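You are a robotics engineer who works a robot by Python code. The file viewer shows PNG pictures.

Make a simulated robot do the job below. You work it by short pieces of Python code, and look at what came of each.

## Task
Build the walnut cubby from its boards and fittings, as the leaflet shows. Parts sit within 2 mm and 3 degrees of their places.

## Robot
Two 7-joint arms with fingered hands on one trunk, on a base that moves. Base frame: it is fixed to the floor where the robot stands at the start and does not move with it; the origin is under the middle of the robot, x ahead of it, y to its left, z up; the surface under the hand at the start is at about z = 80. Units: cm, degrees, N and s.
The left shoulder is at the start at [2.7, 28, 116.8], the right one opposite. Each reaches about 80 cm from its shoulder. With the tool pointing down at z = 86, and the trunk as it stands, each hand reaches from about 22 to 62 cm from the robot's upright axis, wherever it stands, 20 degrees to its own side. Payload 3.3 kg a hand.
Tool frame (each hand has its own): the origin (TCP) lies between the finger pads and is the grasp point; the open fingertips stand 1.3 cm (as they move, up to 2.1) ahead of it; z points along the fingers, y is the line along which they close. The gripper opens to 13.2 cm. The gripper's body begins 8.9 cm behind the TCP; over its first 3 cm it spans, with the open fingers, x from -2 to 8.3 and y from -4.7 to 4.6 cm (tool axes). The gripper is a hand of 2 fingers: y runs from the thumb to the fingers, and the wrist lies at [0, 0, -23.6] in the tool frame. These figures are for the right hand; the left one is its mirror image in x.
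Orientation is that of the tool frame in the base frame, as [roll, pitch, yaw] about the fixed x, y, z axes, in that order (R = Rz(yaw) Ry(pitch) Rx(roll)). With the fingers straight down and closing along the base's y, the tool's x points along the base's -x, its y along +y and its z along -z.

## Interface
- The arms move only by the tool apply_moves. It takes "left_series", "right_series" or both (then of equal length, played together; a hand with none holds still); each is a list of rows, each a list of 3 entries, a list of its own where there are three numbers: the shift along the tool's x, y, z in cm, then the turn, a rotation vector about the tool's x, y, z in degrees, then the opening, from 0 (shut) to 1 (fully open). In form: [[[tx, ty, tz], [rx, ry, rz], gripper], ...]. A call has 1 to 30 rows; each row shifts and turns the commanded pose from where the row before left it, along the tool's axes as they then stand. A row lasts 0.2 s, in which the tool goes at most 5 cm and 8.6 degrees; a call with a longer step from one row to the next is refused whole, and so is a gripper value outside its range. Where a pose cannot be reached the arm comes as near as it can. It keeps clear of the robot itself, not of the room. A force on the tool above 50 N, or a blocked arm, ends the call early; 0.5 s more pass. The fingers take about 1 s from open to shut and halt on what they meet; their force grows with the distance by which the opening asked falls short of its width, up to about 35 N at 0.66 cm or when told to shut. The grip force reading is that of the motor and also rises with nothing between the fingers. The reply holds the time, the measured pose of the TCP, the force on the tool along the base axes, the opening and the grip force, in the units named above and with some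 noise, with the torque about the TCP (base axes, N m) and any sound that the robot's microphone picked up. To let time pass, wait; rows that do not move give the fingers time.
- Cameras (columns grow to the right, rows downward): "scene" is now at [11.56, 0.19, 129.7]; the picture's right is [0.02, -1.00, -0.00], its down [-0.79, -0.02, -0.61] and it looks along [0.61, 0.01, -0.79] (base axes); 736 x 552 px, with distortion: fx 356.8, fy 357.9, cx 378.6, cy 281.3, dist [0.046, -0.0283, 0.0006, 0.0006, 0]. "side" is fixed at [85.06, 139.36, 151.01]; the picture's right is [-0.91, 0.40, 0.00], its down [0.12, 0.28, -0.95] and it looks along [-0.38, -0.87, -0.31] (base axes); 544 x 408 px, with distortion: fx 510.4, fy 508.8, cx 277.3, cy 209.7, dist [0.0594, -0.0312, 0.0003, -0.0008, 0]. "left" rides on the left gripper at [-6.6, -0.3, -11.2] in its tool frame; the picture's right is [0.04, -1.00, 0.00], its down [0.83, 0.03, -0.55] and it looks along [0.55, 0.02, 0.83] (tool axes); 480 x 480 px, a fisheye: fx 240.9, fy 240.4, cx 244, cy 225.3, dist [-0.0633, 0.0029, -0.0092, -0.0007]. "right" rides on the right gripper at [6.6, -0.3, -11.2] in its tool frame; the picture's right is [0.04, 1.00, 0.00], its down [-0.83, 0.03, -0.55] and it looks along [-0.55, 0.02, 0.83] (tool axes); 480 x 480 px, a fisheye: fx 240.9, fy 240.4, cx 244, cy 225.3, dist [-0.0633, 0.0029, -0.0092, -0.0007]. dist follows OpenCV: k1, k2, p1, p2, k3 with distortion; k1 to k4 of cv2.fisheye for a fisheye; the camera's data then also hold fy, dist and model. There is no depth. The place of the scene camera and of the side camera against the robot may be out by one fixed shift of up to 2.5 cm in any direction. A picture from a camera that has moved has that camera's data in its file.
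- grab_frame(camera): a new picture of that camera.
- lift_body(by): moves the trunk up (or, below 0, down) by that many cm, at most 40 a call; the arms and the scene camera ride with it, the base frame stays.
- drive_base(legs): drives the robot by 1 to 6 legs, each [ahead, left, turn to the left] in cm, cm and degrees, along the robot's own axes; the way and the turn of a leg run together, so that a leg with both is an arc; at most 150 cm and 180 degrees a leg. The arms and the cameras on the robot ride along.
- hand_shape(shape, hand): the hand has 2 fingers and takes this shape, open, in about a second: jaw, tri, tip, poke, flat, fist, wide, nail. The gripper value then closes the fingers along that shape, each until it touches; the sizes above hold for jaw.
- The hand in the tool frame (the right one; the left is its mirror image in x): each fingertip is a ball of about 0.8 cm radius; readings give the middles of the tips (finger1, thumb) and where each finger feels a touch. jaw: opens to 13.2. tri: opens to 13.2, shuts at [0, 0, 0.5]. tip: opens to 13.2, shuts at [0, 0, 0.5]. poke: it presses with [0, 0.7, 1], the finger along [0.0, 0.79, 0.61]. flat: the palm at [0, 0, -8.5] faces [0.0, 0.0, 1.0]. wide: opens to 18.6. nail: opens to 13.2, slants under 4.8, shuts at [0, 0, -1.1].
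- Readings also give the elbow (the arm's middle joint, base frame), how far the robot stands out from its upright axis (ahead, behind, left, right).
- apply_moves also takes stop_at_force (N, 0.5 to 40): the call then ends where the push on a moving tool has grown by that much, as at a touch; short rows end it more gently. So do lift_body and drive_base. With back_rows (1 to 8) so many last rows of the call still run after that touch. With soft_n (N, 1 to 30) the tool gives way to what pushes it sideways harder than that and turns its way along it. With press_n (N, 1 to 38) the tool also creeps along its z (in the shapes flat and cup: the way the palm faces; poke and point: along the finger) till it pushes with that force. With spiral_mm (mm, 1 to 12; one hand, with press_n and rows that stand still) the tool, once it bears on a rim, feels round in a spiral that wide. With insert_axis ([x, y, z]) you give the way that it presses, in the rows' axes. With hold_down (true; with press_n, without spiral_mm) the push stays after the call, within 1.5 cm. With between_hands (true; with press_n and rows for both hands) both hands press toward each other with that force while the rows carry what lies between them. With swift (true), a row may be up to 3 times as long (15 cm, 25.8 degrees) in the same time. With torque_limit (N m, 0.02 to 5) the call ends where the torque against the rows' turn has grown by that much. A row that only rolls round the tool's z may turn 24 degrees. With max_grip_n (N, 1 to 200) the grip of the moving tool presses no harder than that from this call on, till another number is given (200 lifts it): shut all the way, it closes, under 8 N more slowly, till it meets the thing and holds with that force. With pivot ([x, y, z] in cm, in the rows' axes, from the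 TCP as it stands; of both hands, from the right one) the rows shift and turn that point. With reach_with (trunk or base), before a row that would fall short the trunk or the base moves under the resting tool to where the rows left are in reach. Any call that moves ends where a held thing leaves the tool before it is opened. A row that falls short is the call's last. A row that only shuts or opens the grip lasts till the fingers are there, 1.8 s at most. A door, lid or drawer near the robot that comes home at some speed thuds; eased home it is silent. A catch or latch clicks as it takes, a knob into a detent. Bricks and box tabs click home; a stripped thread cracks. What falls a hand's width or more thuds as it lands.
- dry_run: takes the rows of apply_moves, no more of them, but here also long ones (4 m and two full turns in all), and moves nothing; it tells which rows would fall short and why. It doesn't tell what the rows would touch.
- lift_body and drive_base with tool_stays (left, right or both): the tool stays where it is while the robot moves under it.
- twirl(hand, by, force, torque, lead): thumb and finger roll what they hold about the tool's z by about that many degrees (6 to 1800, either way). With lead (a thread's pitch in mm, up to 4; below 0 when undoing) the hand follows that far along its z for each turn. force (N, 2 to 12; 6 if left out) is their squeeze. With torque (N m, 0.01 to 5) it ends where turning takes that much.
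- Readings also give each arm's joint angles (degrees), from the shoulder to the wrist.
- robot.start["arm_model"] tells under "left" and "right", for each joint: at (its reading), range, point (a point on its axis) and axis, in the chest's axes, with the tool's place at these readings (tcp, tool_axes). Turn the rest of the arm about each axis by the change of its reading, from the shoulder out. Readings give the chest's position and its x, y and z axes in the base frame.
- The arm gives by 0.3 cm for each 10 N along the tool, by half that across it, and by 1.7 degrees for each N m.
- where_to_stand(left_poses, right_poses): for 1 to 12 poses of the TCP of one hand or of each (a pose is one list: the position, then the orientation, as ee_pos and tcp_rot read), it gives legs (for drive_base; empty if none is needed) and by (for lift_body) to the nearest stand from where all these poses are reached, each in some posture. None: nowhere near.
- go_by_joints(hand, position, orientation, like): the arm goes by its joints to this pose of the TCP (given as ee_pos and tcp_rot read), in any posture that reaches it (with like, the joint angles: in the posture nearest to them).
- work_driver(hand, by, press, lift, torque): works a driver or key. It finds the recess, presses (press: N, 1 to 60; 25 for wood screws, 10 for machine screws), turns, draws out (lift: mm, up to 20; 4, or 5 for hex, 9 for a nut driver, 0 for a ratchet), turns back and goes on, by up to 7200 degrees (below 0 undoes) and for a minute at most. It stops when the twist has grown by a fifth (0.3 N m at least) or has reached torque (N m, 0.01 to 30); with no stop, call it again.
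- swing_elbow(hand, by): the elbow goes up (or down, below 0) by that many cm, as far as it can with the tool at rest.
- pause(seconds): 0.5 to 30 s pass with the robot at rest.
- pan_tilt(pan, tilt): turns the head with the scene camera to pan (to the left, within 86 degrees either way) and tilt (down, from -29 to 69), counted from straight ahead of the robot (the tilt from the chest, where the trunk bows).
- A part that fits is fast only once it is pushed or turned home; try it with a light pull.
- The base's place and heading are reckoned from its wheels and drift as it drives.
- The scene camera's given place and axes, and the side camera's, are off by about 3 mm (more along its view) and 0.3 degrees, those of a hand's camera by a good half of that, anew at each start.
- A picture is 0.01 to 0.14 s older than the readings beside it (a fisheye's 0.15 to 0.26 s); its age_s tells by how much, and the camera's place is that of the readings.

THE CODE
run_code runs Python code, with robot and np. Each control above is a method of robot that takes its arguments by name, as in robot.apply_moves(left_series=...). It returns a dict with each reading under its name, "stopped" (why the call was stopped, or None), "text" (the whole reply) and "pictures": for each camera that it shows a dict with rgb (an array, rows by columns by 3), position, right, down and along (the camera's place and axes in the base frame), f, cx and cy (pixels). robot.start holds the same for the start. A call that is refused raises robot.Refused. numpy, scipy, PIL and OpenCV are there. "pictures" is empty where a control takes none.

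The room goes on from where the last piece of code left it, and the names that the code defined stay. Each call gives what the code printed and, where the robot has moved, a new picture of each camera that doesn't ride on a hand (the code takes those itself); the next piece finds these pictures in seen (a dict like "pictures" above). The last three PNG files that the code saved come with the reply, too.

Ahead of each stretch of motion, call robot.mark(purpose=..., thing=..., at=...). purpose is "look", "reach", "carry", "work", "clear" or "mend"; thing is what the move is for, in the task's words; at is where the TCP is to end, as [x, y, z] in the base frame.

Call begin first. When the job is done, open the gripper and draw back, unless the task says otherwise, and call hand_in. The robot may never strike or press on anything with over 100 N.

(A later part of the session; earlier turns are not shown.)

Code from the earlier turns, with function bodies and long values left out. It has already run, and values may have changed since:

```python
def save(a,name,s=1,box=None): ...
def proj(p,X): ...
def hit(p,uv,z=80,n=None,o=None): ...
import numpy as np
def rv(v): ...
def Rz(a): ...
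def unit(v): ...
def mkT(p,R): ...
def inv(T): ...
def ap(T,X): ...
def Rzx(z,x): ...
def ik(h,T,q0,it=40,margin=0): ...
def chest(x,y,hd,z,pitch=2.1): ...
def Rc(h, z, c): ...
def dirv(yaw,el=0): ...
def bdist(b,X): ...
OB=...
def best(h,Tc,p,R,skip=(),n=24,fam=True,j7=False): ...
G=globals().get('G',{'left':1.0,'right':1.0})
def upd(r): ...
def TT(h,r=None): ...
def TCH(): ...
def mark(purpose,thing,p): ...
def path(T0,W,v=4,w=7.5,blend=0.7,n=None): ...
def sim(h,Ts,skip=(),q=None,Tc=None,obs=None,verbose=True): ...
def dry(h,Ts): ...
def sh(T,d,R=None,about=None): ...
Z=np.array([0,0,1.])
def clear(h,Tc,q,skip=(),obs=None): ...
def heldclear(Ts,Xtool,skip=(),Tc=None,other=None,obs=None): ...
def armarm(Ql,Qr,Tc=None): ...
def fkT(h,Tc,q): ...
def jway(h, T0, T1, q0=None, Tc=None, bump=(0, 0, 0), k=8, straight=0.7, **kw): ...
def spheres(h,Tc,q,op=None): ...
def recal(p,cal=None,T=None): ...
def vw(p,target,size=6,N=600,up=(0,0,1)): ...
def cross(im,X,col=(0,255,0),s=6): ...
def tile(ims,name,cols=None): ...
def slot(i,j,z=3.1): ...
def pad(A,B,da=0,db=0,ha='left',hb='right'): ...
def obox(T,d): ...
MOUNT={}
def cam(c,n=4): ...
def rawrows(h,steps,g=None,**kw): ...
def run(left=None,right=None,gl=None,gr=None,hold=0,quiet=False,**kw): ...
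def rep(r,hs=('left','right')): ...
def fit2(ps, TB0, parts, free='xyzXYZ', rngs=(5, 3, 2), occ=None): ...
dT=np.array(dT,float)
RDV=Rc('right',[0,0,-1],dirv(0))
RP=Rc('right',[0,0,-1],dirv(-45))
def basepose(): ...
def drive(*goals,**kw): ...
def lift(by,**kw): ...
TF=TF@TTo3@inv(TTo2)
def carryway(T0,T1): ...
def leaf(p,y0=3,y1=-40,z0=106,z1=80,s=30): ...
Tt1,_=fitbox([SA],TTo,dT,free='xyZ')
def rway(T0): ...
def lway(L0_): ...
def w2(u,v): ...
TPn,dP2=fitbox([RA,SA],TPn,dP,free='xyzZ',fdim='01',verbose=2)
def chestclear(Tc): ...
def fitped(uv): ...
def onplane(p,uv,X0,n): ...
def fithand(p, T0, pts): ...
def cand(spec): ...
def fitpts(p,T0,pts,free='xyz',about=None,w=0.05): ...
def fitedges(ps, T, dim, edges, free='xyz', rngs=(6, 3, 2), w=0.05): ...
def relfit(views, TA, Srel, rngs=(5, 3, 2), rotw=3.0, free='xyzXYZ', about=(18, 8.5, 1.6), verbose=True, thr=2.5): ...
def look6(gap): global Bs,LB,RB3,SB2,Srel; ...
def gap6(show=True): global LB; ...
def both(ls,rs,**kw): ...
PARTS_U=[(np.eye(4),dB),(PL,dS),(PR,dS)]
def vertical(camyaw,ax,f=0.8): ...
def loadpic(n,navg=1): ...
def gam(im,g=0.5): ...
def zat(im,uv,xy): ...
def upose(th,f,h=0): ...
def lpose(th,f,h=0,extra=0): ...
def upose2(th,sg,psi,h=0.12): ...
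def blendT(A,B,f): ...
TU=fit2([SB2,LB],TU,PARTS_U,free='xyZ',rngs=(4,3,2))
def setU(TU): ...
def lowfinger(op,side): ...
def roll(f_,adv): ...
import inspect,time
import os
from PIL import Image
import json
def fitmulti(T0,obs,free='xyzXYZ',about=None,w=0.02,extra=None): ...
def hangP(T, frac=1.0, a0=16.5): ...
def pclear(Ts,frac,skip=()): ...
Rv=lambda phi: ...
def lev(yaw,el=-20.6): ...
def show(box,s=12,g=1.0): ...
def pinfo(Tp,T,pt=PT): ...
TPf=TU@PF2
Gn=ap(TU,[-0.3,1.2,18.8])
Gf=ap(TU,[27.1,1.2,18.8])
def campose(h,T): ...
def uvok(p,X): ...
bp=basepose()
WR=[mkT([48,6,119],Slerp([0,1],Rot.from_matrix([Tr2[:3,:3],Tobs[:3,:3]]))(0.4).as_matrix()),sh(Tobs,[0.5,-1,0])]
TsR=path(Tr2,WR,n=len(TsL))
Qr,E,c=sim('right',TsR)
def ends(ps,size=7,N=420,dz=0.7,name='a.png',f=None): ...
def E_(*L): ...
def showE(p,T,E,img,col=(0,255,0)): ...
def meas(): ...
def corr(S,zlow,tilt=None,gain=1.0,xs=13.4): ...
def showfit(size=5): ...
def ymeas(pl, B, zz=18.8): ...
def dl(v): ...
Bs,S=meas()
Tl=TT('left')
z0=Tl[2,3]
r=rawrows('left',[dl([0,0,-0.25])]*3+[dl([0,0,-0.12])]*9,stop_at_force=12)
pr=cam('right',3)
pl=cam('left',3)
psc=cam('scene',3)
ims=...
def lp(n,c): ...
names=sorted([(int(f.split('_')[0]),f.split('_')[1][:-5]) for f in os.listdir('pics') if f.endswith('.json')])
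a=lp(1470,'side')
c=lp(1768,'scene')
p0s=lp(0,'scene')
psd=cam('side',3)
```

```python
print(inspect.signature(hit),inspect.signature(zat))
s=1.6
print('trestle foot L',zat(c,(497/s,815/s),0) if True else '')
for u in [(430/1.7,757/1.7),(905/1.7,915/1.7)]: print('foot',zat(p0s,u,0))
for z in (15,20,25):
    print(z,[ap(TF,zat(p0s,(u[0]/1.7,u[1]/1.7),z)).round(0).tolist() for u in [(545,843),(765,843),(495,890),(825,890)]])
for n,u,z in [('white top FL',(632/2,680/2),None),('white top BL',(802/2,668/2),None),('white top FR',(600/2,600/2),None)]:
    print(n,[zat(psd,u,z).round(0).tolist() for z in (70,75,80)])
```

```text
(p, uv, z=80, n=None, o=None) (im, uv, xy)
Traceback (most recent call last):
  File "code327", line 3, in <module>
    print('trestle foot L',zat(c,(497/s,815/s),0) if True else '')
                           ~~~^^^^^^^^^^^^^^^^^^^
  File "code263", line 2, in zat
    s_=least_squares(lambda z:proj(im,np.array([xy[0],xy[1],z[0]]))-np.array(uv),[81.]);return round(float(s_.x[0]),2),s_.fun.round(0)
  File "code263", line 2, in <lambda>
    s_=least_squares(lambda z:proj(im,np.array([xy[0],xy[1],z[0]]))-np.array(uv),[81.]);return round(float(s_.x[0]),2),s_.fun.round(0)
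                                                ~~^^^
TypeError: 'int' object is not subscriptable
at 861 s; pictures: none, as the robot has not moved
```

```python
print('trestle foot L',hit(c,(497/s,815/s),0))
for u in [(430/1.7,757/1.7),(905/1.7,915/1.7)]: print('foot',hit(p0s,u,0))
for z in (15,20,25,30):
    print(z,[ap(TF,hit(p0s,(u[0]/1.7,u[1]/1.7),z)).round(0).tolist() for u in [(545,843),(765,843),(495,890),(825,890)]])
for n,u in [('white top FL',(632/2,680/2)),('white top BL',(802/2,668/2)),('white top FR',(600/2,600/2))]:
    print(n,[hit(psd,u,z).round(0).tolist() for z in (70,75,80)])
for n,u in [('brown top BL',(822/2,795/2)),('brown FR',(588/2,758/2))]:
    print(n,[hit(psd,u,z).round(0).tolist() for z in (45,50,55)])
for n,u in [('upper brown FL',(650/2,515/2)),('BL',(779/2,510/2)),('FR',(630/2,478/2))]:
    print(n,[hit(psd,u,z).round(0).tolist() for z in (90,95,100)])
psc=cam('scene',2)
print('now: pedestal front',[hit(psc,(380,464),z).round(0) for z in (20,50,75)])
```

```text
trestle foot L [30.33 55.37  0.  ]
foot [30.34 52.32  0.  ]
foot [ 26.49 -37.9    0.  ]
15 [[25.0, 18.0, 15.0], [26.0, -17.0, 15.0], [19.0, 25.0, 15.0], [20.0, -26.0, 15.0]]
20 [[25.0, 17.0, 20.0], [26.0, -16.0, 20.0], [19.0, 24.0, 20.0], [20.0, -25.0, 20.0]]
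25 [[24.0, 17.0, 25.0], [25.0, -16.0, 25.0], [18.0, 23.0, 25.0], [20.0, -24.0, 25.0]]
30 [[24.0, 16.0, 30.0], [24.0, -15.0, 30.0], [18.0, 22.0, 30.0], [19.0, -22.0, 30.0]]
white top FL [[16.0, 32.0, 70.0], [19.0, 40.0, 75.0], [21.0, 47.0, 80.0]]
white top BL [[-9.0, 34.0, 70.0], [-5.0, 41.0, 75.0], [-1.0, 49.0, 80.0]]
white top FR [[15.0, 8.0, 70.0], [17.0, 17.0, 75.0], [20.0, 26.0, 80.0]]
brown top BL [[-15.0, 31.0, 45.0], [-12.0, 37.0, 50.0], [-9.0, 43.0, 55.0]]
brown FR [[18.0, 15.0, 45.0], [20.0, 22.0, 50.0], [22.0, 28.0, 55.0]]
upper brown FL [[11.0, 20.0, 90.0], [14.0, 31.0, 95.0], [18.0, 42.0, 100.0]]
BL [[-9.0, 22.0, 90.0], [-4.0, 32.0, 95.0], [1.0, 43.0, 100.0]]
FR [[10.0, 5.0, 90.0], [13.0, 17.0, 95.0], [17.0, 29.0, 100.0]]
now: pedestal front [array([31., 16., 20.]), array([27., 17., 50.]), array([23., 18., 75.])]
at 861 s; pictures: none, as the robot has not moved
```

```python
print('RP',RP.round(2).tolist(),'RDV',RDV.round(2).tolist())
print([ (i,j,slot(i,j).round(1).tolist()) for i in (1,2) for j in (1,2,3)])
print(Tt1.round(2),dT)
HU=[ap(TU,[x,y,18.8]) for x in (-0.8,27.6) for y in (4.5,12.5)];print(np.round(HU,1))
PH=[ap(Tt1,[x,8.5,1.6]) for x in (1.8,30.2)];print(np.round(PH,1))
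OB['Uback']=obox(TPf,dP2)
tg={'blk':[56.5,-3,83.2],'blkH':[56.5,-3,99],'n1':HU[0]+3*Z,'n2':HU[1]+3*Z,'n2s':HU[1]-8*Z,'f1':HU[2]+3*Z,'f1s':HU[2]-8*Z,'f2':HU[3]+3*Z,'f2s':HU[3]-8*Z,'drv':[56.2,-23.9,93.5],'drvH':[56.2,-23.9,105],'p0':PH[0]+16*Z,'p1':PH[1]+16*Z}
for P2 in [(5,27,45),(6,24,45),(6,24,55),(6,20,55),(5,30,35)]:
  for cz in (130,):
    Tc=chest(*P2,cz);out=[]
    for k,p in tg.items():
        b=best('right',Tc,p,Rv(0),skip=('Ul','Ur','Ub','Uback','drv','green','bolt1','bolt2','block','table','top'),n=12);out.append('%s %.0f'%(k,b[0]))
    print(P2,cz,out)
```

```text
RP [[0.71, -0.71, 0.0], [-0.71, -0.71, 0.0], [0.0, -0.0, -1.0]] RDV [[1.0, 0.0, 0.0], [0.0, -1.0, 0.0], [0.0, 0.0, -1.0]]
[(1, 1, [55.4, -1.3, 83.1]), (1, 2, [55.4, -4.3, 83.1]), (1, 3, [55.3, -7.3, 83.1]), (2, 1, [58.4, -1.3, 83.1]), (2, 2, [58.4, -4.3, 83.1]), (2, 3, [58.3, -7.3, 83.1])]
[[ 0.99 -0.11  0.   50.45]
 [ 0.11  0.99  0.   11.97]
 [ 0.    0.    1.   80.  ]
 [ 0.    0.    0.    1.  ]] [32.  16.   1.6]
[[ 34.5  26.2 100. ]
 [ 29.7  32.6 100. ]
 [ 57.2  43.3 100. ]
 [ 52.4  49.7 100. ]]
[[51.3 20.6 81.6]
 [79.5 23.9 81.6]]
(5, 27, 45) 130 ['blk 28', 'blkH 20', 'n1 -2', 'n2 -0', 'n2s 3', 'f1 17', 'f1s 21', 'f2 12', 'f2s 19', 'drv 34', 'drvH 21', 'p0 9', 'p1 -14']
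(6, 24, 45) 130 ['blk 28', 'blkH 21', 'n1 -1', 'n2 2', 'n2s 6', 'f1 13', 'f1s 21', 'f2 13', 'f2s 14', 'drv 31', 'drvH 17', 'p0 9', 'p1 -14']
(6, 24, 55) 130 ['blk 28', 'blkH 19', 'n1 -4', 'n2 -1', 'n2s 1', 'f1 11', 'f1s 22', 'f2 17', 'f2s 19', 'drv 29', 'drvH 20', 'p0 5', 'p1 -14']
(6, 20, 55) 130 ['blk 28', 'blkH 15', 'n1 -1', 'n2 7', 'n2s 12', 'f1 16', 'f1s 18', 'f2 12', 'f2s 17', 'drv 34', 'drvH 14', 'p0 7', 'p1 -14']
(5, 30, 35) 130 ['blk 28', 'blkH 24', 'n1 -1', 'n2 -1', 'n2s 3', 'f1 16', 'f1s 15', 'f2 12', 'f2s 9', 'drv 34', 'drvH 29', 'p0 11', 'p1 -3']
at 861 s; pictures: none, as the robot has not moved
```

```python
tg2=dict(tg);tg2['p0']=PH[0]+[-8,-3,16];tg2['p1']=PH[1]+[-8,-3,16];tg2['p1H']=PH[1]+[-8,-3,19]
for k in ('blkH','drv','f1s'): tg2.pop(k)
import itertools
res=[]
for x,y,hd in itertools.product((-2,1,4),(18,22,26,30),(30,40,50)):
    for cz in (127,):
        Tc=chest(x,y,hd,cz);o=[]
        for k,p in tg2.items():
            o.append(best('right',Tc,p,Rv(135),skip=('Ul','Ur','Ub','Uback','drv','green','bolt1','bolt2','block','table','top'),n=8)[0])
        res.append((min(o),x,y,hd,cz,np.round(o).astype(int).tolist()))
res.sort(reverse=True);print(list(tg2))
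for r_ in res[:8]: print(r_)
```

```text
['blk', 'n1', 'n2', 'n2s', 'f1', 'f2', 'f2s', 'drvH', 'p0', 'p1', 'p1H']
(np.float64(-0.1611053798918127), 1, 22, 50, 127, [28, 0, 10, 15, 11, 0, 0, 21, 0, 11, 7])
(np.float64(-0.23441479542426588), 4, 26, 40, 127, [28, 0, 4, 11, 11, 2, 0, 22, 0, 13, 8])
(np.float64(-1.2940200141888767), -2, 26, 50, 127, [28, -1, 3, 9, 10, 8, 12, 26, 2, 0, 3])
(np.float64(-1.3413316655263008), 1, 30, 40, 127, [28, -1, 2, 9, 12, 9, 12, 29, 1, 0, 0])
(np.float64(-1.443638401565167), 4, 22, 50, 127, [28, -1, 8, 15, 14, 10, 13, 19, -1, 11, 9])
(np.float64(-1.8554438042408978), 4, 30, 30, 127, [21, 2, 2, 9, 2, -1, 6, 19, 7, -1, -2])
(np.float64(-2.248461339618934), 1, 26, 40, 127, [28, 3, 12, 14, 0, -2, -2, 22, 6, -1, -1])
(np.float64(-2.418751983469046), 1, 26, 50, 127, [28, -2, 1, 7, 11, 15, 17, 20, -1, 3, 2])
at 861 s; pictures: none, as the robot has not moved
```

```python
SK=('Ul','Ur','Ub','Uback','drv','green','bolt1','bolt2','block','table','top')
RD=Rzx(-Z,-TU[:3,1])
def scan(tg,xs,ys,hs,czs,top=6):
    res=[]
    for x,y,hd,cz in itertools.product(xs,ys,hs,czs):
        Tc=chest(x,y,hd,cz);o=[best('right',Tc,p,R,skip=SK,n=10)[0] for p,R in tg.values()]
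        res.append((round(min(o)),x,y,hd,cz,np.round(o).astype(int).tolist()))
    res.sort(reverse=True);print(list(tg))
    for r_ in res[:top]: print(r_)
scan({'blk':([57,-4,83.2],RP),'n1':(HU[0]+4*Z,RD),'n2':(HU[1]+4*Z,RD),'n1s':(HU[0]-8*Z,RD),'n2s':(HU[1]-8*Z,RD)},(-6,-2,2),(22,26),(20,28,36),(130,),5)
dg=np.array([-4,-0.8,0])
scan({'f1':(HU[2]+4*Z,RD),'f2':(HU[3]+4*Z,RD),'f2s':(HU[3]-8*Z,RD),'drvH':([56.2,-23.9,105],Rv(180)),'p0':(PH[0]+dg+17*Z,Rv(180)),'p1':(PH[1]+dg+17*Z,Rv(180))},(1,3,5),(24,28),(44,50,56),(130,),6)
```

```text
['blk', 'n1', 'n2', 'n1s', 'n2s']
(20, -6, 26, 36, 130, [29, 20, 22, 22, 20])
(19, -6, 26, 28, 130, [23, 21, 20, 24, 19])
(18, -6, 22, 36, 130, [28, 20, 19, 23, 18])
(18, -6, 22, 28, 130, [25, 20, 18, 22, 18])
(17, -2, 26, 28, 130, [30, 23, 22, 23, 17])
['f1', 'f2', 'f2s', 'drvH', 'p0', 'p1']
(3, 5, 28, 44, 130, [15, 14, 20, 22, 3, 10])
(3, 1, 24, 56, 130, [14, 13, 21, 19, 4, 3])
(2, 5, 24, 50, 130, [14, 13, 20, 19, 2, 12])
(2, 3, 28, 50, 130, [15, 14, 22, 20, 2, 9])
(2, 1, 28, 56, 130, [13, 14, 22, 21, 2, 10])
(1, 3, 24, 50, 130, [15, 13, 19, 18, 6, 1])
at 861 s; pictures: none, as the robot has not moved
```

```python
def find_obs(h,Xs,sdir,Tc,Qo,box,N=3000,elr=(-45,15),yawr=(-90,90),maxel=24,top=5,seed=0,mind=5,marg=10):
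    rs=np.random.RandomState(seed);res=[];o='right' if h=='left' else 'left';p0=pl if h=='left' else pr
    A,ra=spheres(o,Tc,Qo);tips=[T[:3,3] for T in fkT(o,Tc,Qo)]
    for k in range(N):
        pos=rs.uniform(box[0],box[1]);yaw=rs.uniform(*yawr);el=rs.uniform(*elr);ro=rs.uniform(-180,180)
        T=mkT(pos,Rc(h,dirv(yaw,el),Z)@Rz(ro));F=ap(T,[[0,0,0.5],[0,2,-1],[0,-2,-1],[0,5,-4],[0,-5,-4]])
        if min(bdist(b,F).min() for b in OB.values())<2.5 or np.linalg.norm(F[:,None]-np.array(tips),axis=-1).min()<mind+5: continue
        M=T@MOUNT[h];p=dict(p0);p['position']=M[:3,3];p['right']=M[:3,0];p['down']=M[:3,1];p['along']=M[:3,2];s=[]
        for X in Xs:
            u=proj(p,X);v=p['position']-X;e=np.degrees(np.arcsin(v[2]/np.linalg.norm(v)))
            ok=np.hypot(u[0]-240,u[1]-232)<205 and -v@p['along']>0 and u[1]<175 and 6<e<maxel
            s.append(np.linalg.norm(proj(p,X+0.1*sdir)-u)*np.sqrt(max(0,1-(unit(v*[1,1,0])@sdir)**2)) if ok else 0)
        if min(s)>0: res.append((min(s),s,pos,yaw,el,ro,T))
    res.sort(key=lambda r:-r[0]);out=[]
    for sc,s,pos,yaw,el,ro,T in res[:200]:
        b=best(h,Tc,pos,T[:3,:3],n=8,j7=True)
        if b[0]>marg:
            B,rb=spheres(h,Tc,b[1][None]);d=(np.linalg.norm(A[:,:,None]-B[:,None],axis=-1)-ra[:,None]-rb).min()
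            if d>2.5: out.append(T);print(len(out)-1,np.round(s,2),pos.round(1),round(yaw),round(el),round(ro),b[1].round(),round(b[0]),round(d,1))
        if len(out)>=top: break
    return out
Pb=(5,27,45);Tcb=chest(*Pb,131)
Qo=np.array([best('right',Tcb,p,RD,skip=SK)[1] for p in (HU[2]+2*Z,HU[3]+2*Z,HU[2]-8*Z,HU[3]-8*Z)]);print(Qo.round())
oF=find_obs('left',[HU[2]+0.5*Z,HU[3]+0.5*Z],TU[:3,1],Tcb,Qo,([35,35,98],[52,58,112]),N=20000,yawr=(-50,60),maxel=28,top=7)
```

```text
[[ 109.   18. -125.   70.  -67.   25.  -29.]
 [ 106.    4. -123.   58.  -69.   29.  -27.]
 [  95.   16. -126.   62.  -60.   18.  -31.]
 [  92.    1. -124.   48.  -63.   22.  -30.]]
0 [0.84 1.2 ] [ 46.4  48.3 111.1] 17 -15 130 [  81.   -8. -112.   99.   13.  -79.   52.] 10 3.0
1 [0.83 1.06] [ 46.8  41.8 107.7] 1 -30 149 [ 61.  -8. -81.  95. -25. -65.  25.] 14 4.6
at 861 s; pictures: none, as the robot has not moved
```

```python
oF=find_obs('left',[HU[2]+0.5*Z,HU[3]+0.5*Z],TU[:3,1],Tcb,Qo,([30,38,98],[46,62,112]),N=25000,yawr=(-40,60),maxel=28,top=8,marg=14,seed=1)
Pa=(-2,26,28);Tca=chest(*Pa,131)
Qn=np.array([best('right',Tca,p,RD,skip=SK)[1] for p in (HU[0]+2*Z,HU[1]+2*Z,HU[0]-8*Z,HU[1]-8*Z)]);print(Qn.round())
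oN=find_obs('left',[HU[0]+0.5*Z,HU[1]+0.5*Z],TU[:3,1],Tca,Qn,([15,22,96],[50,55,112]),N=25000,yawr=(-130,20),maxel=28,top=8,marg=10,seed=1)
```

```text
0 [0.81 1.18] [42.9 40.3 98.8] -18 -27 9 [ 47.   6. -86.  95.  -7. -37. 134.] 21 6.1
[[ 116.   19. -119.  120.  -61.   10.   -1.]
 [ 113.    5. -112.  113.  -63.   12.    8.]
 [  98.   18. -121.  111.  -61.   -5.   -8.]
 [  93.    4. -114.  104.  -67.   -4.   -1.]]
0 [0.7  1.13] [ 36.9  35.6 111.6] -97 -14 -164 [  84.   -3. -110.   39.   -5.   79.  -38.] 20 3.0
1 [0.65 1.13] [36.8 43.1 97.4] -91 -39 -28 [  81.  -11. -120.   22.  -46.   69.  146.] 12 7.2
2 [0.65 0.85] [ 43.3  37.9 111.9] -85 -24 -157 [  88.   -8. -114.   28.   -9.   74.  -40.] 15 6.8
3 [0.62 1.04] [ 34.4  37.4 111.3] -105 -20 -163 [  88.   -5. -116.   37.  -10.   87.  -45.] 18 4.6
at 861 s; pictures: none, as the robot has not moved
```

```python
def find_obs(h,Xs,sdir,Tc,Qo,box,N=3000,elr=(-45,15),yawr=(-90,90),maxel=24,top=5,seed=0,mind=3,marg=10,minel=6):
    rs=np.random.RandomState(seed);res=[];o='right' if h=='left' else 'left';p0=pl if h=='left' else pr
    A,ra=spheres(o,Tc,Qo);Fo=np.concatenate([ap(T,[[0,0,0],[0,3,-2],[0,-3,-2],[0,7,-3],[0,-7,-3],[0,6,0],[0,-6,0]]) for T in fkT(o,Tc,Qo)])
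    for k in range(N):
        pos=rs.uniform(box[0],box[1]);yaw=rs.uniform(*yawr);el=rs.uniform(*elr);ro=rs.uniform(-180,180)
        T=mkT(pos,Rc(h,dirv(yaw,el),Z)@Rz(ro))
        M=T@MOUNT[h];p=dict(p0);p['position']=M[:3,3];p['right']=M[:3,0];p['down']=M[:3,1];p['along']=M[:3,2];s=[];o_=0
        for X in Xs:
            v=p['position']-X;e=np.degrees(np.arcsin(v[2]/np.linalg.norm(v)))
            if not(minel<e<maxel and -v@p['along']>0): s.append(0);break
            u=proj(p,X);ok=np.hypot(u[0]-240,u[1]-232)<205 and (u[1]<175 or (abs(u[0]-247)<70 and u[1]<330));o_=max(o_,4.5*(u[1]>175))
            s.append(np.linalg.norm(proj(p,X+0.1*sdir)-u)*np.sqrt(max(0,1-(unit(v*[1,1,0])@sdir)**2)) if ok else 0)
        if min(s)<=0: continue
        F=ap(T,[[0,.8+o_,0.5],[0,-.8-o_,0.5],[0,2+o_,-1],[0,-2-o_,-1],[0,5+o_/4,-4],[0,-5-o_/4,-4]])
        if min(bdist(b,F).min() for b in OB.values())<2.5 or np.linalg.norm(F[:,None]-Fo,axis=-1).min()<mind+2: continue
        res.append((min(s),s,pos,yaw,el,ro,T,o_))
    res.sort(key=lambda r:-r[0]);out=[];print(len(res))
    for sc,s,pos,yaw,el,ro,T,o_ in res[:300]:
        b=best(h,Tc,pos,T[:3,:3],n=8,j7=True)
        if b[0]>marg:
            B,rb=spheres(h,Tc,b[1][None]);d=(np.linalg.norm(A[:,:,None]-B[:,None],axis=-1)-ra[:,None]-rb).min()
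            if d>2.5: out.append(T);print(len(out)-1,np.round(s,2),pos.round(1),round(yaw),round(el),round(ro),'open',o_,b[1].round(),round(b[0]),round(d,1))
        if len(out)>=top: break
    return out
oF=find_obs('left',[HU[2]+0.5*Z,HU[3]+0.5*Z],TU[:3,1],Tcb,Qo,([34,36,98],[50,58,114]),N=40000,yawr=(-30,70),elr=(-40,10),maxel=28,top=8,marg=14,seed=1)
oN=find_obs('left',[HU[0]+0.5*Z,HU[1]+0.5*Z],TU[:3,1],Tca,Qn,([15,25,96],[48,52,112]),N=40000,yawr=(-110,10),elr=(-40,10),maxel=28,top=8,marg=10,seed=1)
```

```text
8326
0 [0.87 0.93] [ 46.3  37.4 105.1] -23 -37 88 open 4.5 [ 71.  -8. -83.  86. -40. -34.  90.] 15 6.4
5675
0 [0.76 0.85] [ 45.8  37.1 104.8] -76 -32 -106 open 4.5 [  84.  -13. -123.   25.   -0.   62.  -82.] 10 10.0
1 [0.7  1.02] [ 35.9  38.3 111.3] -101 -14 -131 open 0 [  82.   -5. -113.   28.    4.   90.  -65.] 18 6.3
2 [0.68 1.  ] [ 40.6  36.8 109.8] -87 -16 -159 open 0 [  82.   -2. -110.   38.   -3.   70.  -40.] 21 4.5
3 [0.66 0.77] [ 46.7  41.4 105.7] -72 -32 -80 open 4.5 [  86.   -7. -126.   31.    6.   59. -102.] 16 12.2
4 [0.65 1.2 ] [37.9 42.1 96.3] -71 -39 -23 open 0 [ 67.   8. -73.  55. -60.  17. 143.] 24 5.3
5 [0.63 0.89] [ 40.3  38.9 106.7] -75 -15 -79 open 4.5 [  77.   12. -102.   60.   -9.   49. -127.] 35 6.3
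6 [0.63 0.83] [ 41.6  41.8 105.9] -80 -27 -68 open 4.5 [  85.    3. -108.   43.  -22.   60. -144.] 26 8.3
7 [0.62 0.79] [ 43.   43.2 105.4] -82 -28 -69 open 4.5 [  79.   -8. -124.   16.   10.   79. -118.] 14 10.4
at 861 s; pictures: none, as the robot has not moved
```

```python
ToF=mkT([42.9,40.3,99.3],Rc('left',dirv(-18,-27),Z)@Rz(9));ToN=mkT([37.9,42.1,96.8],Rc('left',dirv(-71,-39),Z)@Rz(-23))
Tl=TT('left');Tr=TT('right');Tc0=TCH()
Tl1=sh(Tl,[0,0,12.5])
WL=[Tl1]+jway('left',Tl1,sh(ToF,[0,0,7]),bump=(0,0,3),j7=120)+[ToF]
TsL=[Tl]*2+path(Tl,WL,w=8);Ql,E,c=sim('left',TsL);print(Ql[::5].round())
F=np.array([[0,3,0.5],[0,-3,0.5],[0,5,-4],[0,-5,-4]]);heldclear(TsL[6:],F)
Tb=mkT(slot(2,1,13),RP)
WR=[sh(Tr,[3,-4,3])]+jway('right',sh(Tr,[3,-4,3]),Tb,bump=(2,0,3),j7=-70)
TsR=path(Tr,WR,w=8,n=len(TsL));Qr,E,c=sim('right',TsR);print(Qr[::5].round());heldclear(TsR,F)
n=max(len(TsL),len(TsR));print(len(TsL),len(TsR))
pad=lambda Q,n:np.r_[Q,Q[-1:].repeat(n-len(Q),0)]
armarm(pad(Ql,n),pad(Qr,n))
print(dry('left',TsL));print(dry('right',TsR))
bp=basepose()
def simdrive(p0,p1,cz0,cz1,Tw,Q0):
    for h in Tw:
        q=Q0[h];out=[]
        for f in np.linspace(0,1,9):
            Tc=chest(*(np.array(p0)*(1-f)+np.array(p1)*f),cz0+(cz1-cz0)*f);qq,e,P=ik(h,inv(Tc)@Tw[h],q,25,margin=1);q=qq[0];c,w=clear(h,Tc,qq);out.append((round(e[0],1),round(c[0],1),w[0]))
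        print(h,out,q.round());Q0[h]=q
    return Q0
Q0=simdrive(bp,bp,140.6,131,{'left':ToF,'right':Tb},{'left':Ql[-1],'right':Qr[-1]})
Q0=simdrive(bp,Pb,131,131,{'left':ToF,'right':Tb},Q0)
```

```text
sim left n 45 err 0.0@0 clear 0.1 Uback@1 margin 7 j2@1 qend [ -0.  39. -60. 113.  34. -30. 106.]
[[  74.  -16. -138.   29.  -52.   28.  -83.]
 [  91.   -2. -117.   58.  -66.   17.  -78.]
 [  84.   21.  -99.   82.  -57.    4.  -49.]
 [  70.   37.  -88.   96.  -45.   -1.  -23.]
 [  55.   47.  -78.  105.  -29.   -4.    2.]
 [  39.   52.  -72.  112.  -13.   -8.   28.]
 [  25.   53.  -67.  117.    3.  -16.   53.]
 [  13.   51.  -63.  122.   18.  -26.   76.]
 [   3.   45.  -59.  127.   32.  -38.   95.]]
held {'Uback': (3.1, 3)}
Traceback (most recent call last):
  File "code335", line 8, in <module>
    WR=[sh(Tr,[3,-4,3])]+jway('right',sh(Tr,[3,-4,3]),Tb,bump=(2,0,3),j7=-70)
                         ~~~~^^^^^^^^^^^^^^^^^^^^^^^^^^^^^^^^^^^^^^^^^^^^^^^^
ValueError: attempt to get argmin of an empty sequence
at 861 s; pictures: none, as the robot has not moved
```

```python
Tl1=sh(Tl,[0,0,12.5]);Tl2=mkT([42,36,110],Rz(75)@rv(-15*np.cross(Z,dirv(-30)))@Tl[:3,:3]) 
Tl2=mkT([42,34,110],Rc('left',dirv(-40,-65),dirv(150)))
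WL=[Tl1]+jway('left',Tl1,Tl2,j7=30)
TsL=[Tl]*2+path(Tl,WL,w=8);Ql,E,c=sim('left',TsL);print(Ql[::5].round());heldclear(TsL[6:],F)
Tb=mkT([54,-1,106],RP)
WR=jway('right',Tr,Tb,bump=(2,0,3),j7=-70)
TsR=path(Tr,WR,w=8.3,n=len(TsL));Qr,E,c=sim('right',TsR);print(Qr[::5].round());heldclear(TsR,F)
n=max(len(TsL),len(TsR));print(len(TsL),len(TsR))
pad=lambda Q,n:np.r_[Q,Q[-1:].repeat(n-len(Q),0)]
armarm(pad(Ql,n),pad(Qr,n))
print(dry('left',TsL));print(dry('right',TsR))
bp=basepose()
def simdrive(p0,p1,cz0,cz1,Tw,Q0):
    for h in Tw:
        q=Q0[h];out=[]
        for f in np.linspace(0,1,7):
            Tc=chest(*(np.array(p0)*(1-f)+np.array(p1)*f),cz0+(cz1-cz0)*f);qq,e,P=ik(h,inv(Tc)@Tw[h],q,25,margin=1);q=qq[0];c,w=clear(h,Tc,qq);out.append((float(round(e[0],1)),float(round(c[0],1)),w[0]))
        print(h,out,q.round());Q0[h]=q
    return Q0
Q0=simdrive(bp,Pb,140.6,140.6,{'right':Tb},{'right':Qr[-1]})
Tl3=Tcb@inv(Tc0)@Tl2;print(Tl3[:3,3])
Ts=path(Tl3,jway('left',Tl3,ToF,q0=Ql[-1],Tc=Tcb,j7=130));Q,E,c=sim('left',Ts,q=Ql[-1],Tc=Tcb);heldclear(Ts,F,Tc=Tcb)
```

```text
sim left n 22 err 0.0@0 clear 0.1 Uback@1 margin 7 j2@1 qend [ 84.  31. -88. 120. -74. -24.  56.]
[[  74.  -16. -138.   29.  -52.   28.  -83.]
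 [  92.   -3. -118.   58.  -67.   17.  -77.]
 [  91.    8. -104.   79.  -73.   -0.  -34.]
 [  88.   20.  -95.  100.  -75.  -13.   12.]
 [  84.   30.  -89.  119.  -74.  -23.   53.]]
held {'Uback': (4.2, 0)}
sim right n 24 err 0.0@0 clear 5.8 leaf@18 margin 1 j3@9 qend [ 103.    4. -146.   58.  -45.   37.  -72.]
[[  78.    1. -126.   38.  -27.   55.  103.]
 [  89.    4. -138.   49.  -17.   53.   77.]
 [  97.    4. -146.   53.  -17.   51.   41.]
 [ 100.    4. -146.   54.  -30.   47.   -7.]
 [ 102.    4. -146.   57.  -41.   41.  -52.]]
held {}
22 24
arm-arm 6.6@0
every row is in reach
left fingertips at the last pose, as now bent (base frame): [[48.1, 23.8, 109.7], [48.9, 24.7, 109.6]]
every row is in reach
right fingertips at the last pose, as now bent (base frame): [[51.8, -13.0, 105.4], [54.3, -11.4, 105.4]]
right [(0.0, 6.6, 'leaf'), (0.0, 6.6, 'leaf'), (0.0, 6.6, 'leaf'), (0.0, 6.6, 'leaf'), (0.0, 6.6, 'leaf'), (0.0, 6.6, 'leaf'), (0.0, 6.6, 'leaf')] [  96.  110. -103.  121.  -83.   -6.  -80.]
[23.16 62.72 99.13]
sim left n 21 err 0.0@17 clear 3.6 self@20 margin 11 j5@0 qend [ 35.   3. -70.  96. -15. -40. 121.]
held {}
at 861 s; pictures: scene, side
```

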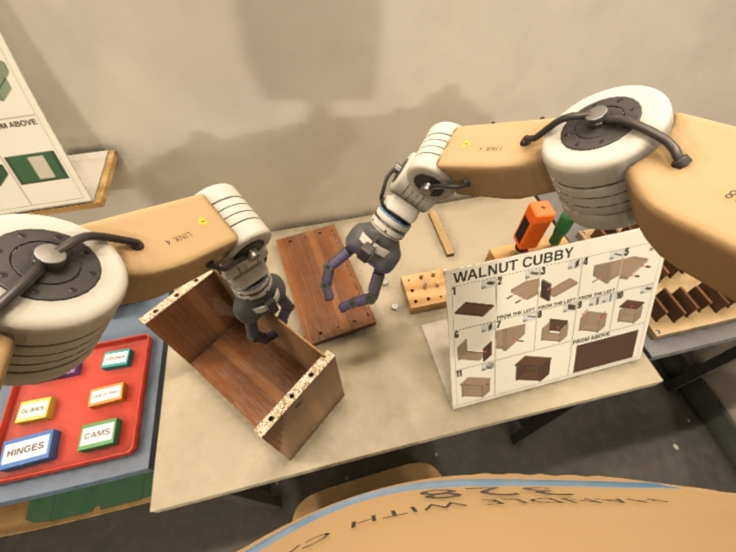

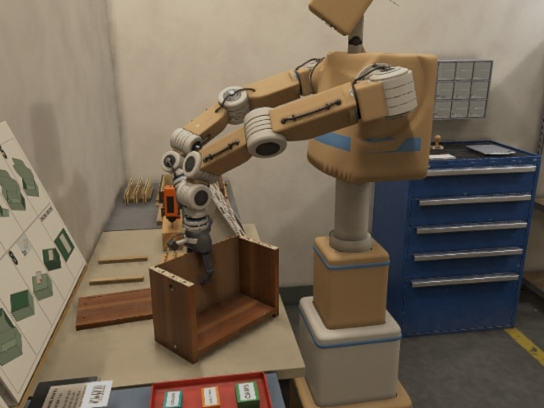

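```python
mark("clear","back panel",Tl2[:3,3])
Tl1=sh(Tl,[0,0,13.5]);WL=[Tl1]+jway('left',Tl1,Tl2,j7=30)
TsL=[Tl]*3+path(Tl,WL,w=8,blend=0.5);print(dry('left',TsL))
r=run(left=TsL,right=TsR,gl=[0.25]*12+[0.1],gr=0.15)
pr=cam('right',3);pl=cam('left',3);psc=cam('scene',3)
tile([pl,pr],'a.png');save(psc,'b.png',4,box=(100,230,400,480))
```

```text
every row is in reach
left fingertips at the last pose, as now bent (base frame): [[48.1, 23.8, 109.7], [48.9, 24.7, 109.6]]
t 866.6 stopped: None chest z 140.53 {}
  left p [ 41.77  34.36 109.91] z [0.321, -0.274, -0.907] y [-0.496, -0.864, 0.086] F [ 0.6 -0.2  0. ] M [-0.02 -0.02  0.  ] open 1.3 gf 0.1 tips [[-0.06, 1.52, 0.61], [0.0, -1.53, 0.52]] q [89, 31, -95, 123, -69, -23, 59]
  right p [ 53.95  -0.89 105.93] z [0.005, -0.002, -1.0] y [-0.707, -0.707, -0.002] F [-0.4  0.3  0.3] M [0.03 0.01 0.01] open 1.98 gf 0.1 tips [[0.05, 1.82, 0.51], [-0.02, -1.83, 0.56]] q [98, 8, -129, 54, -62, 27, -85]
at 867 s; pictures: scene, side, a.png, b.png
```

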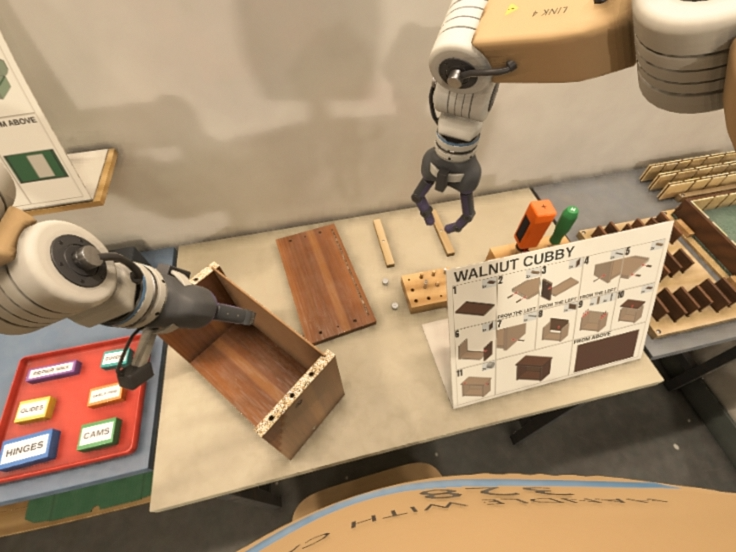

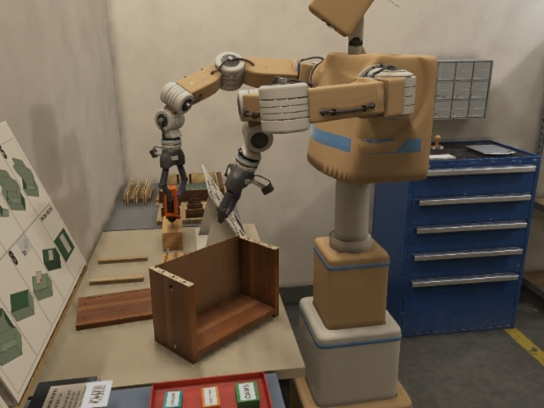

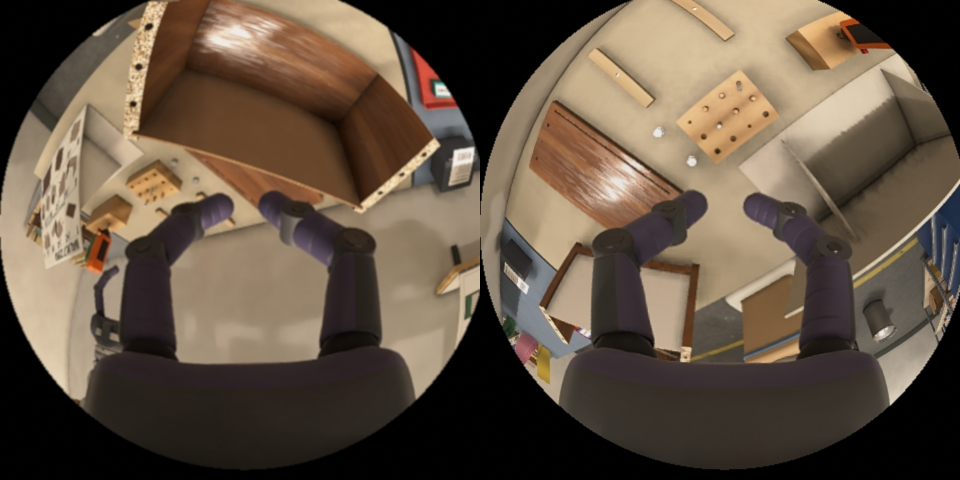

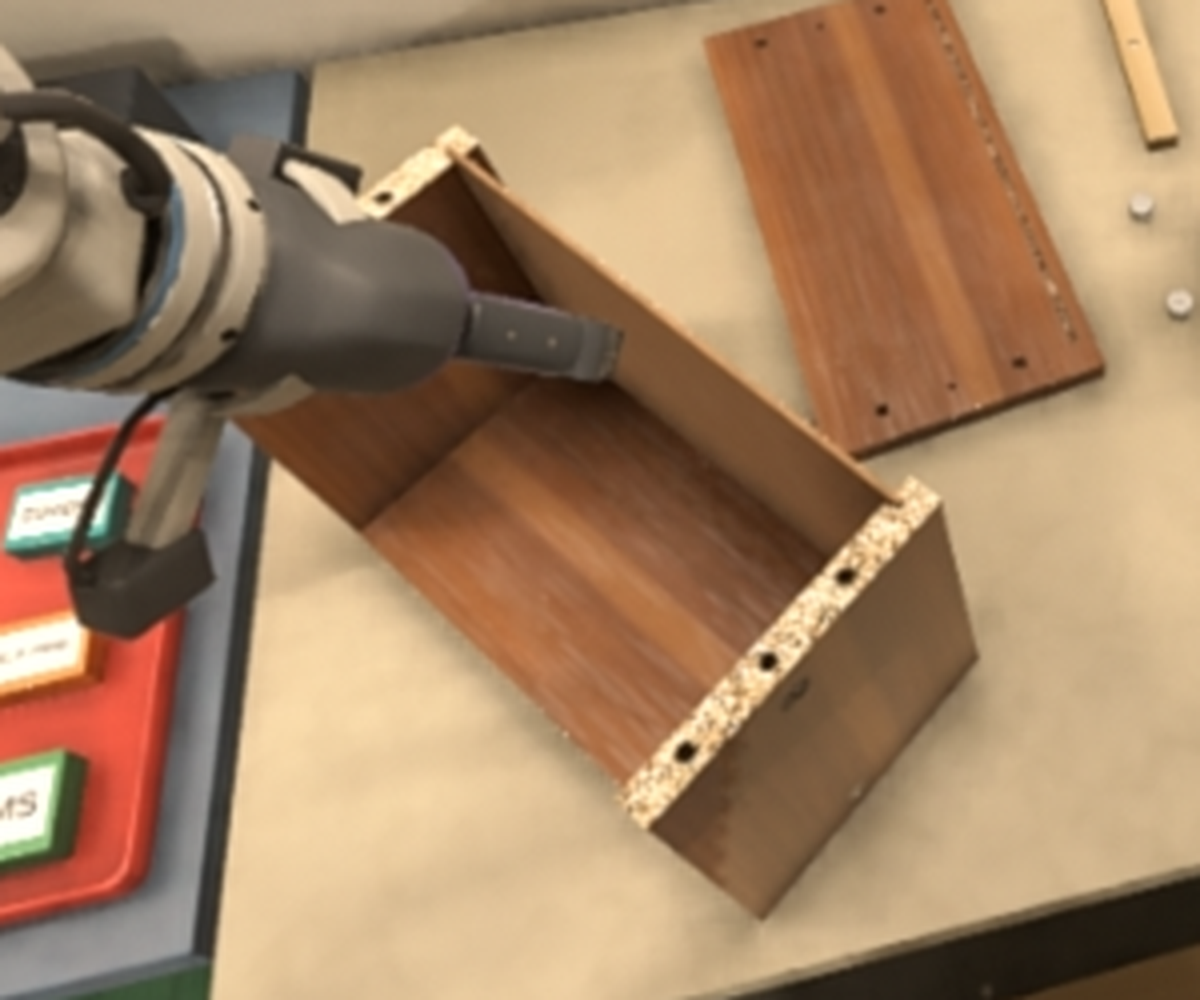

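```python
mark("reach","dowel",slot(2,1,0.1))
r=drive(Pb,tool_stays='right');rep(r)
r=lift(-9.5);rep(r)
r=upd(robot.hand_shape(shape='nail',hand='right'));G['right']=1.0;rep(r,'right')
pr=cam('right',3);pl=cam('left',3);psc=cam('scene',3)
tile([pl,pr],'a.png');save(vw(pr,slot(2,2,3),14,800,up=(1,0,0)),'b.png')
```

```text
base [ 4.72 25.19 33.4 ] None None
t 872.0 stopped: None chest z 140.79 {'cut short': 'leg 1'}
  left p [ 30.15  56.9  110.04] z [0.419, -0.048, -0.907] y [0.072, -0.994, 0.086] F [-0.2  0.5 -0.9] M [-0.    0.02 -0.01] open 1.3 gf 0.0 tips [[-0.06, 1.52, 0.61], [0.0, -1.53, 0.52]] q [89, 31, -95, 122, -69, -23, 58]
  right p [ 53.92  -0.93 105.88] z [0.002, 0.002, -1.0] y [-0.705, -0.71, -0.003] F [0.1 0.3 0.2] M [0.   0.04 0.02] open 1.98 gf 0.0 tips [[0.05, 1.82, 0.51], [-0.02, -1.83, 0.56]] q [115, 83, -128, 114, -76, -3, -72]
chest [11.09, 23.81, 131.12] None
t 873.6 stopped: None chest z 131.12 {}
  left p [ 30.12  56.99 100.6 ] z [0.419, -0.047, -0.907] y [0.074, -0.994, 0.086] F [-0.4  0.3 -0.1] M [0.03 0.04 0.03] open 1.3 gf 0.0 tips [[-0.06, 1.52, 0.61], [0.0, -1.53, 0.52]] q [76, 31, -76, 121, -84, -26, 56]
  right p [53.9  -0.93 96.42] z [0.004, 0.001, -1.0] y [-0.705, -0.71, -0.003] F [-0.5 -0.3  0.5] M [-0.02  0.03  0.02] open 1.98 gf 0.1 tips [[0.05, 1.82, 0.51], [-0.02, -1.83, 0.56]] q [66, 84, -74, 114, -83, -6, -73]
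t 874.5 stopped: None chest z 131.12 {}
  right p [53.82 -0.93 96.39] z [0.002, 0.002, -1.0] y [-0.705, -0.71, -0.003] F [ 0.9  0.5 -0.4] M [ 0.02 -0.03  0.  ] open 13.12 gf 0.0 tips [[-0.08, 7.33, 0.59], [-0.02, -7.34, 0.49]] q [66, 84, -74, 114, -83, -6, -73]
at 875 s; pictures: scene, side, a.png, b.png
```

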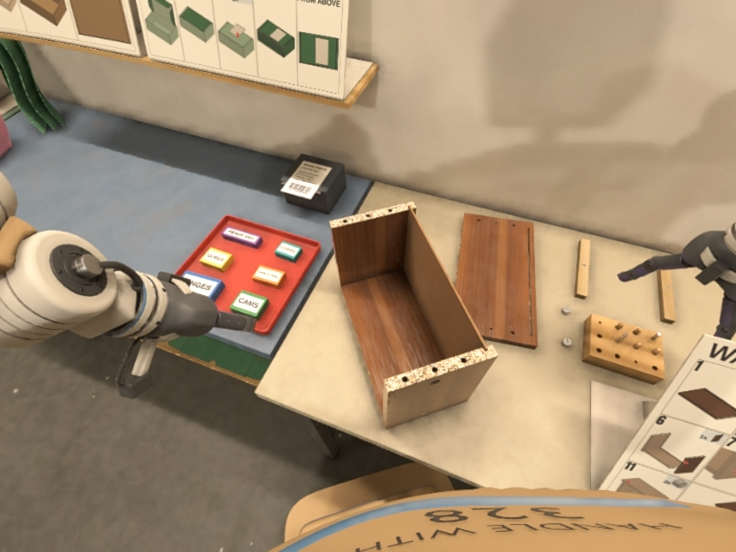

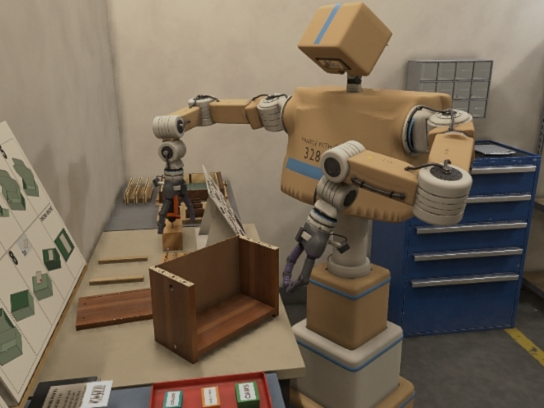

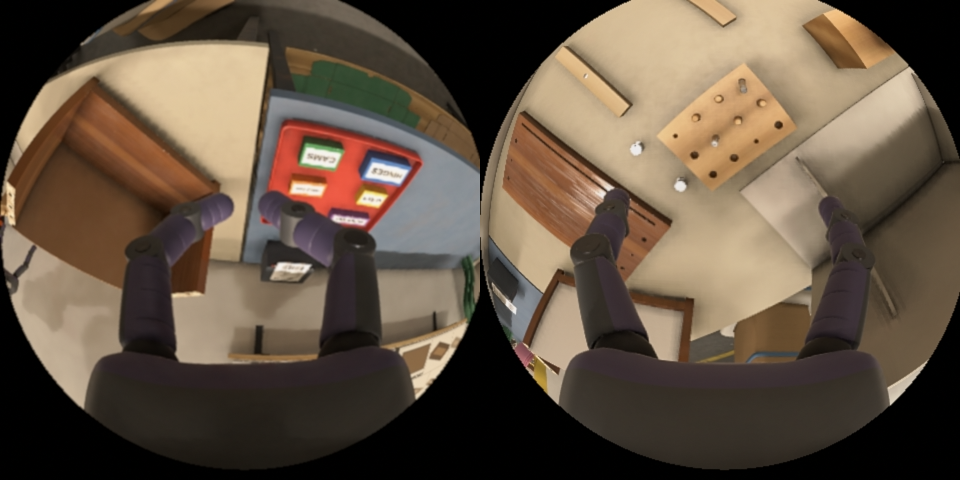

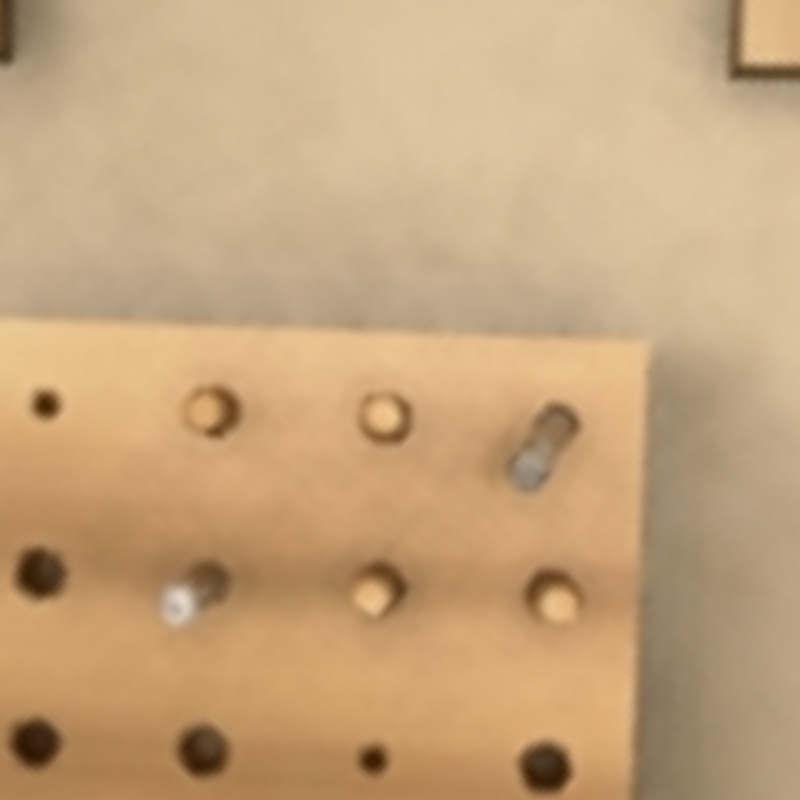

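```python
TU1=fit2([psc],TU,PARTS_U,free='xyzZ',rngs=(6,4,3,2),occ=[obox(TPf,dP2)])
bp=basepose()
for P in (bp,(6,29,37),(6,30,40)):
    Tc=chest(*P,131.1);o={}
    for k,(p,R) in {'blk':([57,-4,83.2],RP),'blk2':([55.3,-7.3,90],RP),'f1':(HU[2]+4*Z,RD),'f2':(HU[3]+4*Z,RD),'f1s':(HU[2]-8*Z,RD),'f2s':(HU[3]-8*Z,RD),'n1':(HU[0]+4*Z,RD),'n2':(HU[1]+4*Z,RD),'drvH':([56.2,-23.9,105],Rv(0)),'p0':(PH[0]+dg+17*Z,Rv(180)),'p1':(PH[1]+[-6,-1,17],Rv(180))}.items():
        b=best('right',Tc,p,R,skip=SK,n=14);o[k]=round(b[0])
    print(np.round(P,1),o)
for X in HU:
    T=mkT(X+4*Z,RD);print(dry('right',path(TT('right'),[mkT([55,10,104],RD),T])).split('\n')[0][:250])
```

```text
fit2 n 239 mad 0.19 shift [ 0.27  0.03 -0.19] turn [0.   0.   0.06]
[ 4.7 25.2 33.4] {'blk': 30, 'blk2': 23, 'f1': 3, 'f2': -1, 'f1s': 7, 'f2s': -1, 'n1': 8, 'n2': 8, 'drvH': 27, 'p0': 14, 'p1': -3}
[ 6 29 37] {'blk': 30, 'blk2': 30, 'f1': 16, 'f2': 15, 'f1s': 22, 'f2s': 11, 'n1': -2, 'n2': -4, 'drvH': 27, 'p0': 9, 'p1': 11}
[ 6 30 40] {'blk': 30, 'blk2': 30, 'f1': 17, 'f2': 14, 'f1s': 22, 'f2s': 21, 'n1': -3, 'n2': -7, 'drvH': 26, 'p0': 5, 'p1': 14}
every row is in reach
every row is in reach
right hand would fall short: row 14 (row 14: joint 3 at its end (1 is at the shoulder); short by 0.9 cm and 0.0 degrees; another posture of the arm reaches the last pose; with reach_with the robot looks for a place from which the rows are in reach)
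right hand would fall short: row 14, 15 (row 14: the arm would meet the robot's body; short by 3.1 cm and 0.0 degrees; no clear posture reaches the last pose from here; it does with the base 10.0 cm ahead and 0.0 to the left; it does with the tool tu
at 875 s; pictures: scene, side
```

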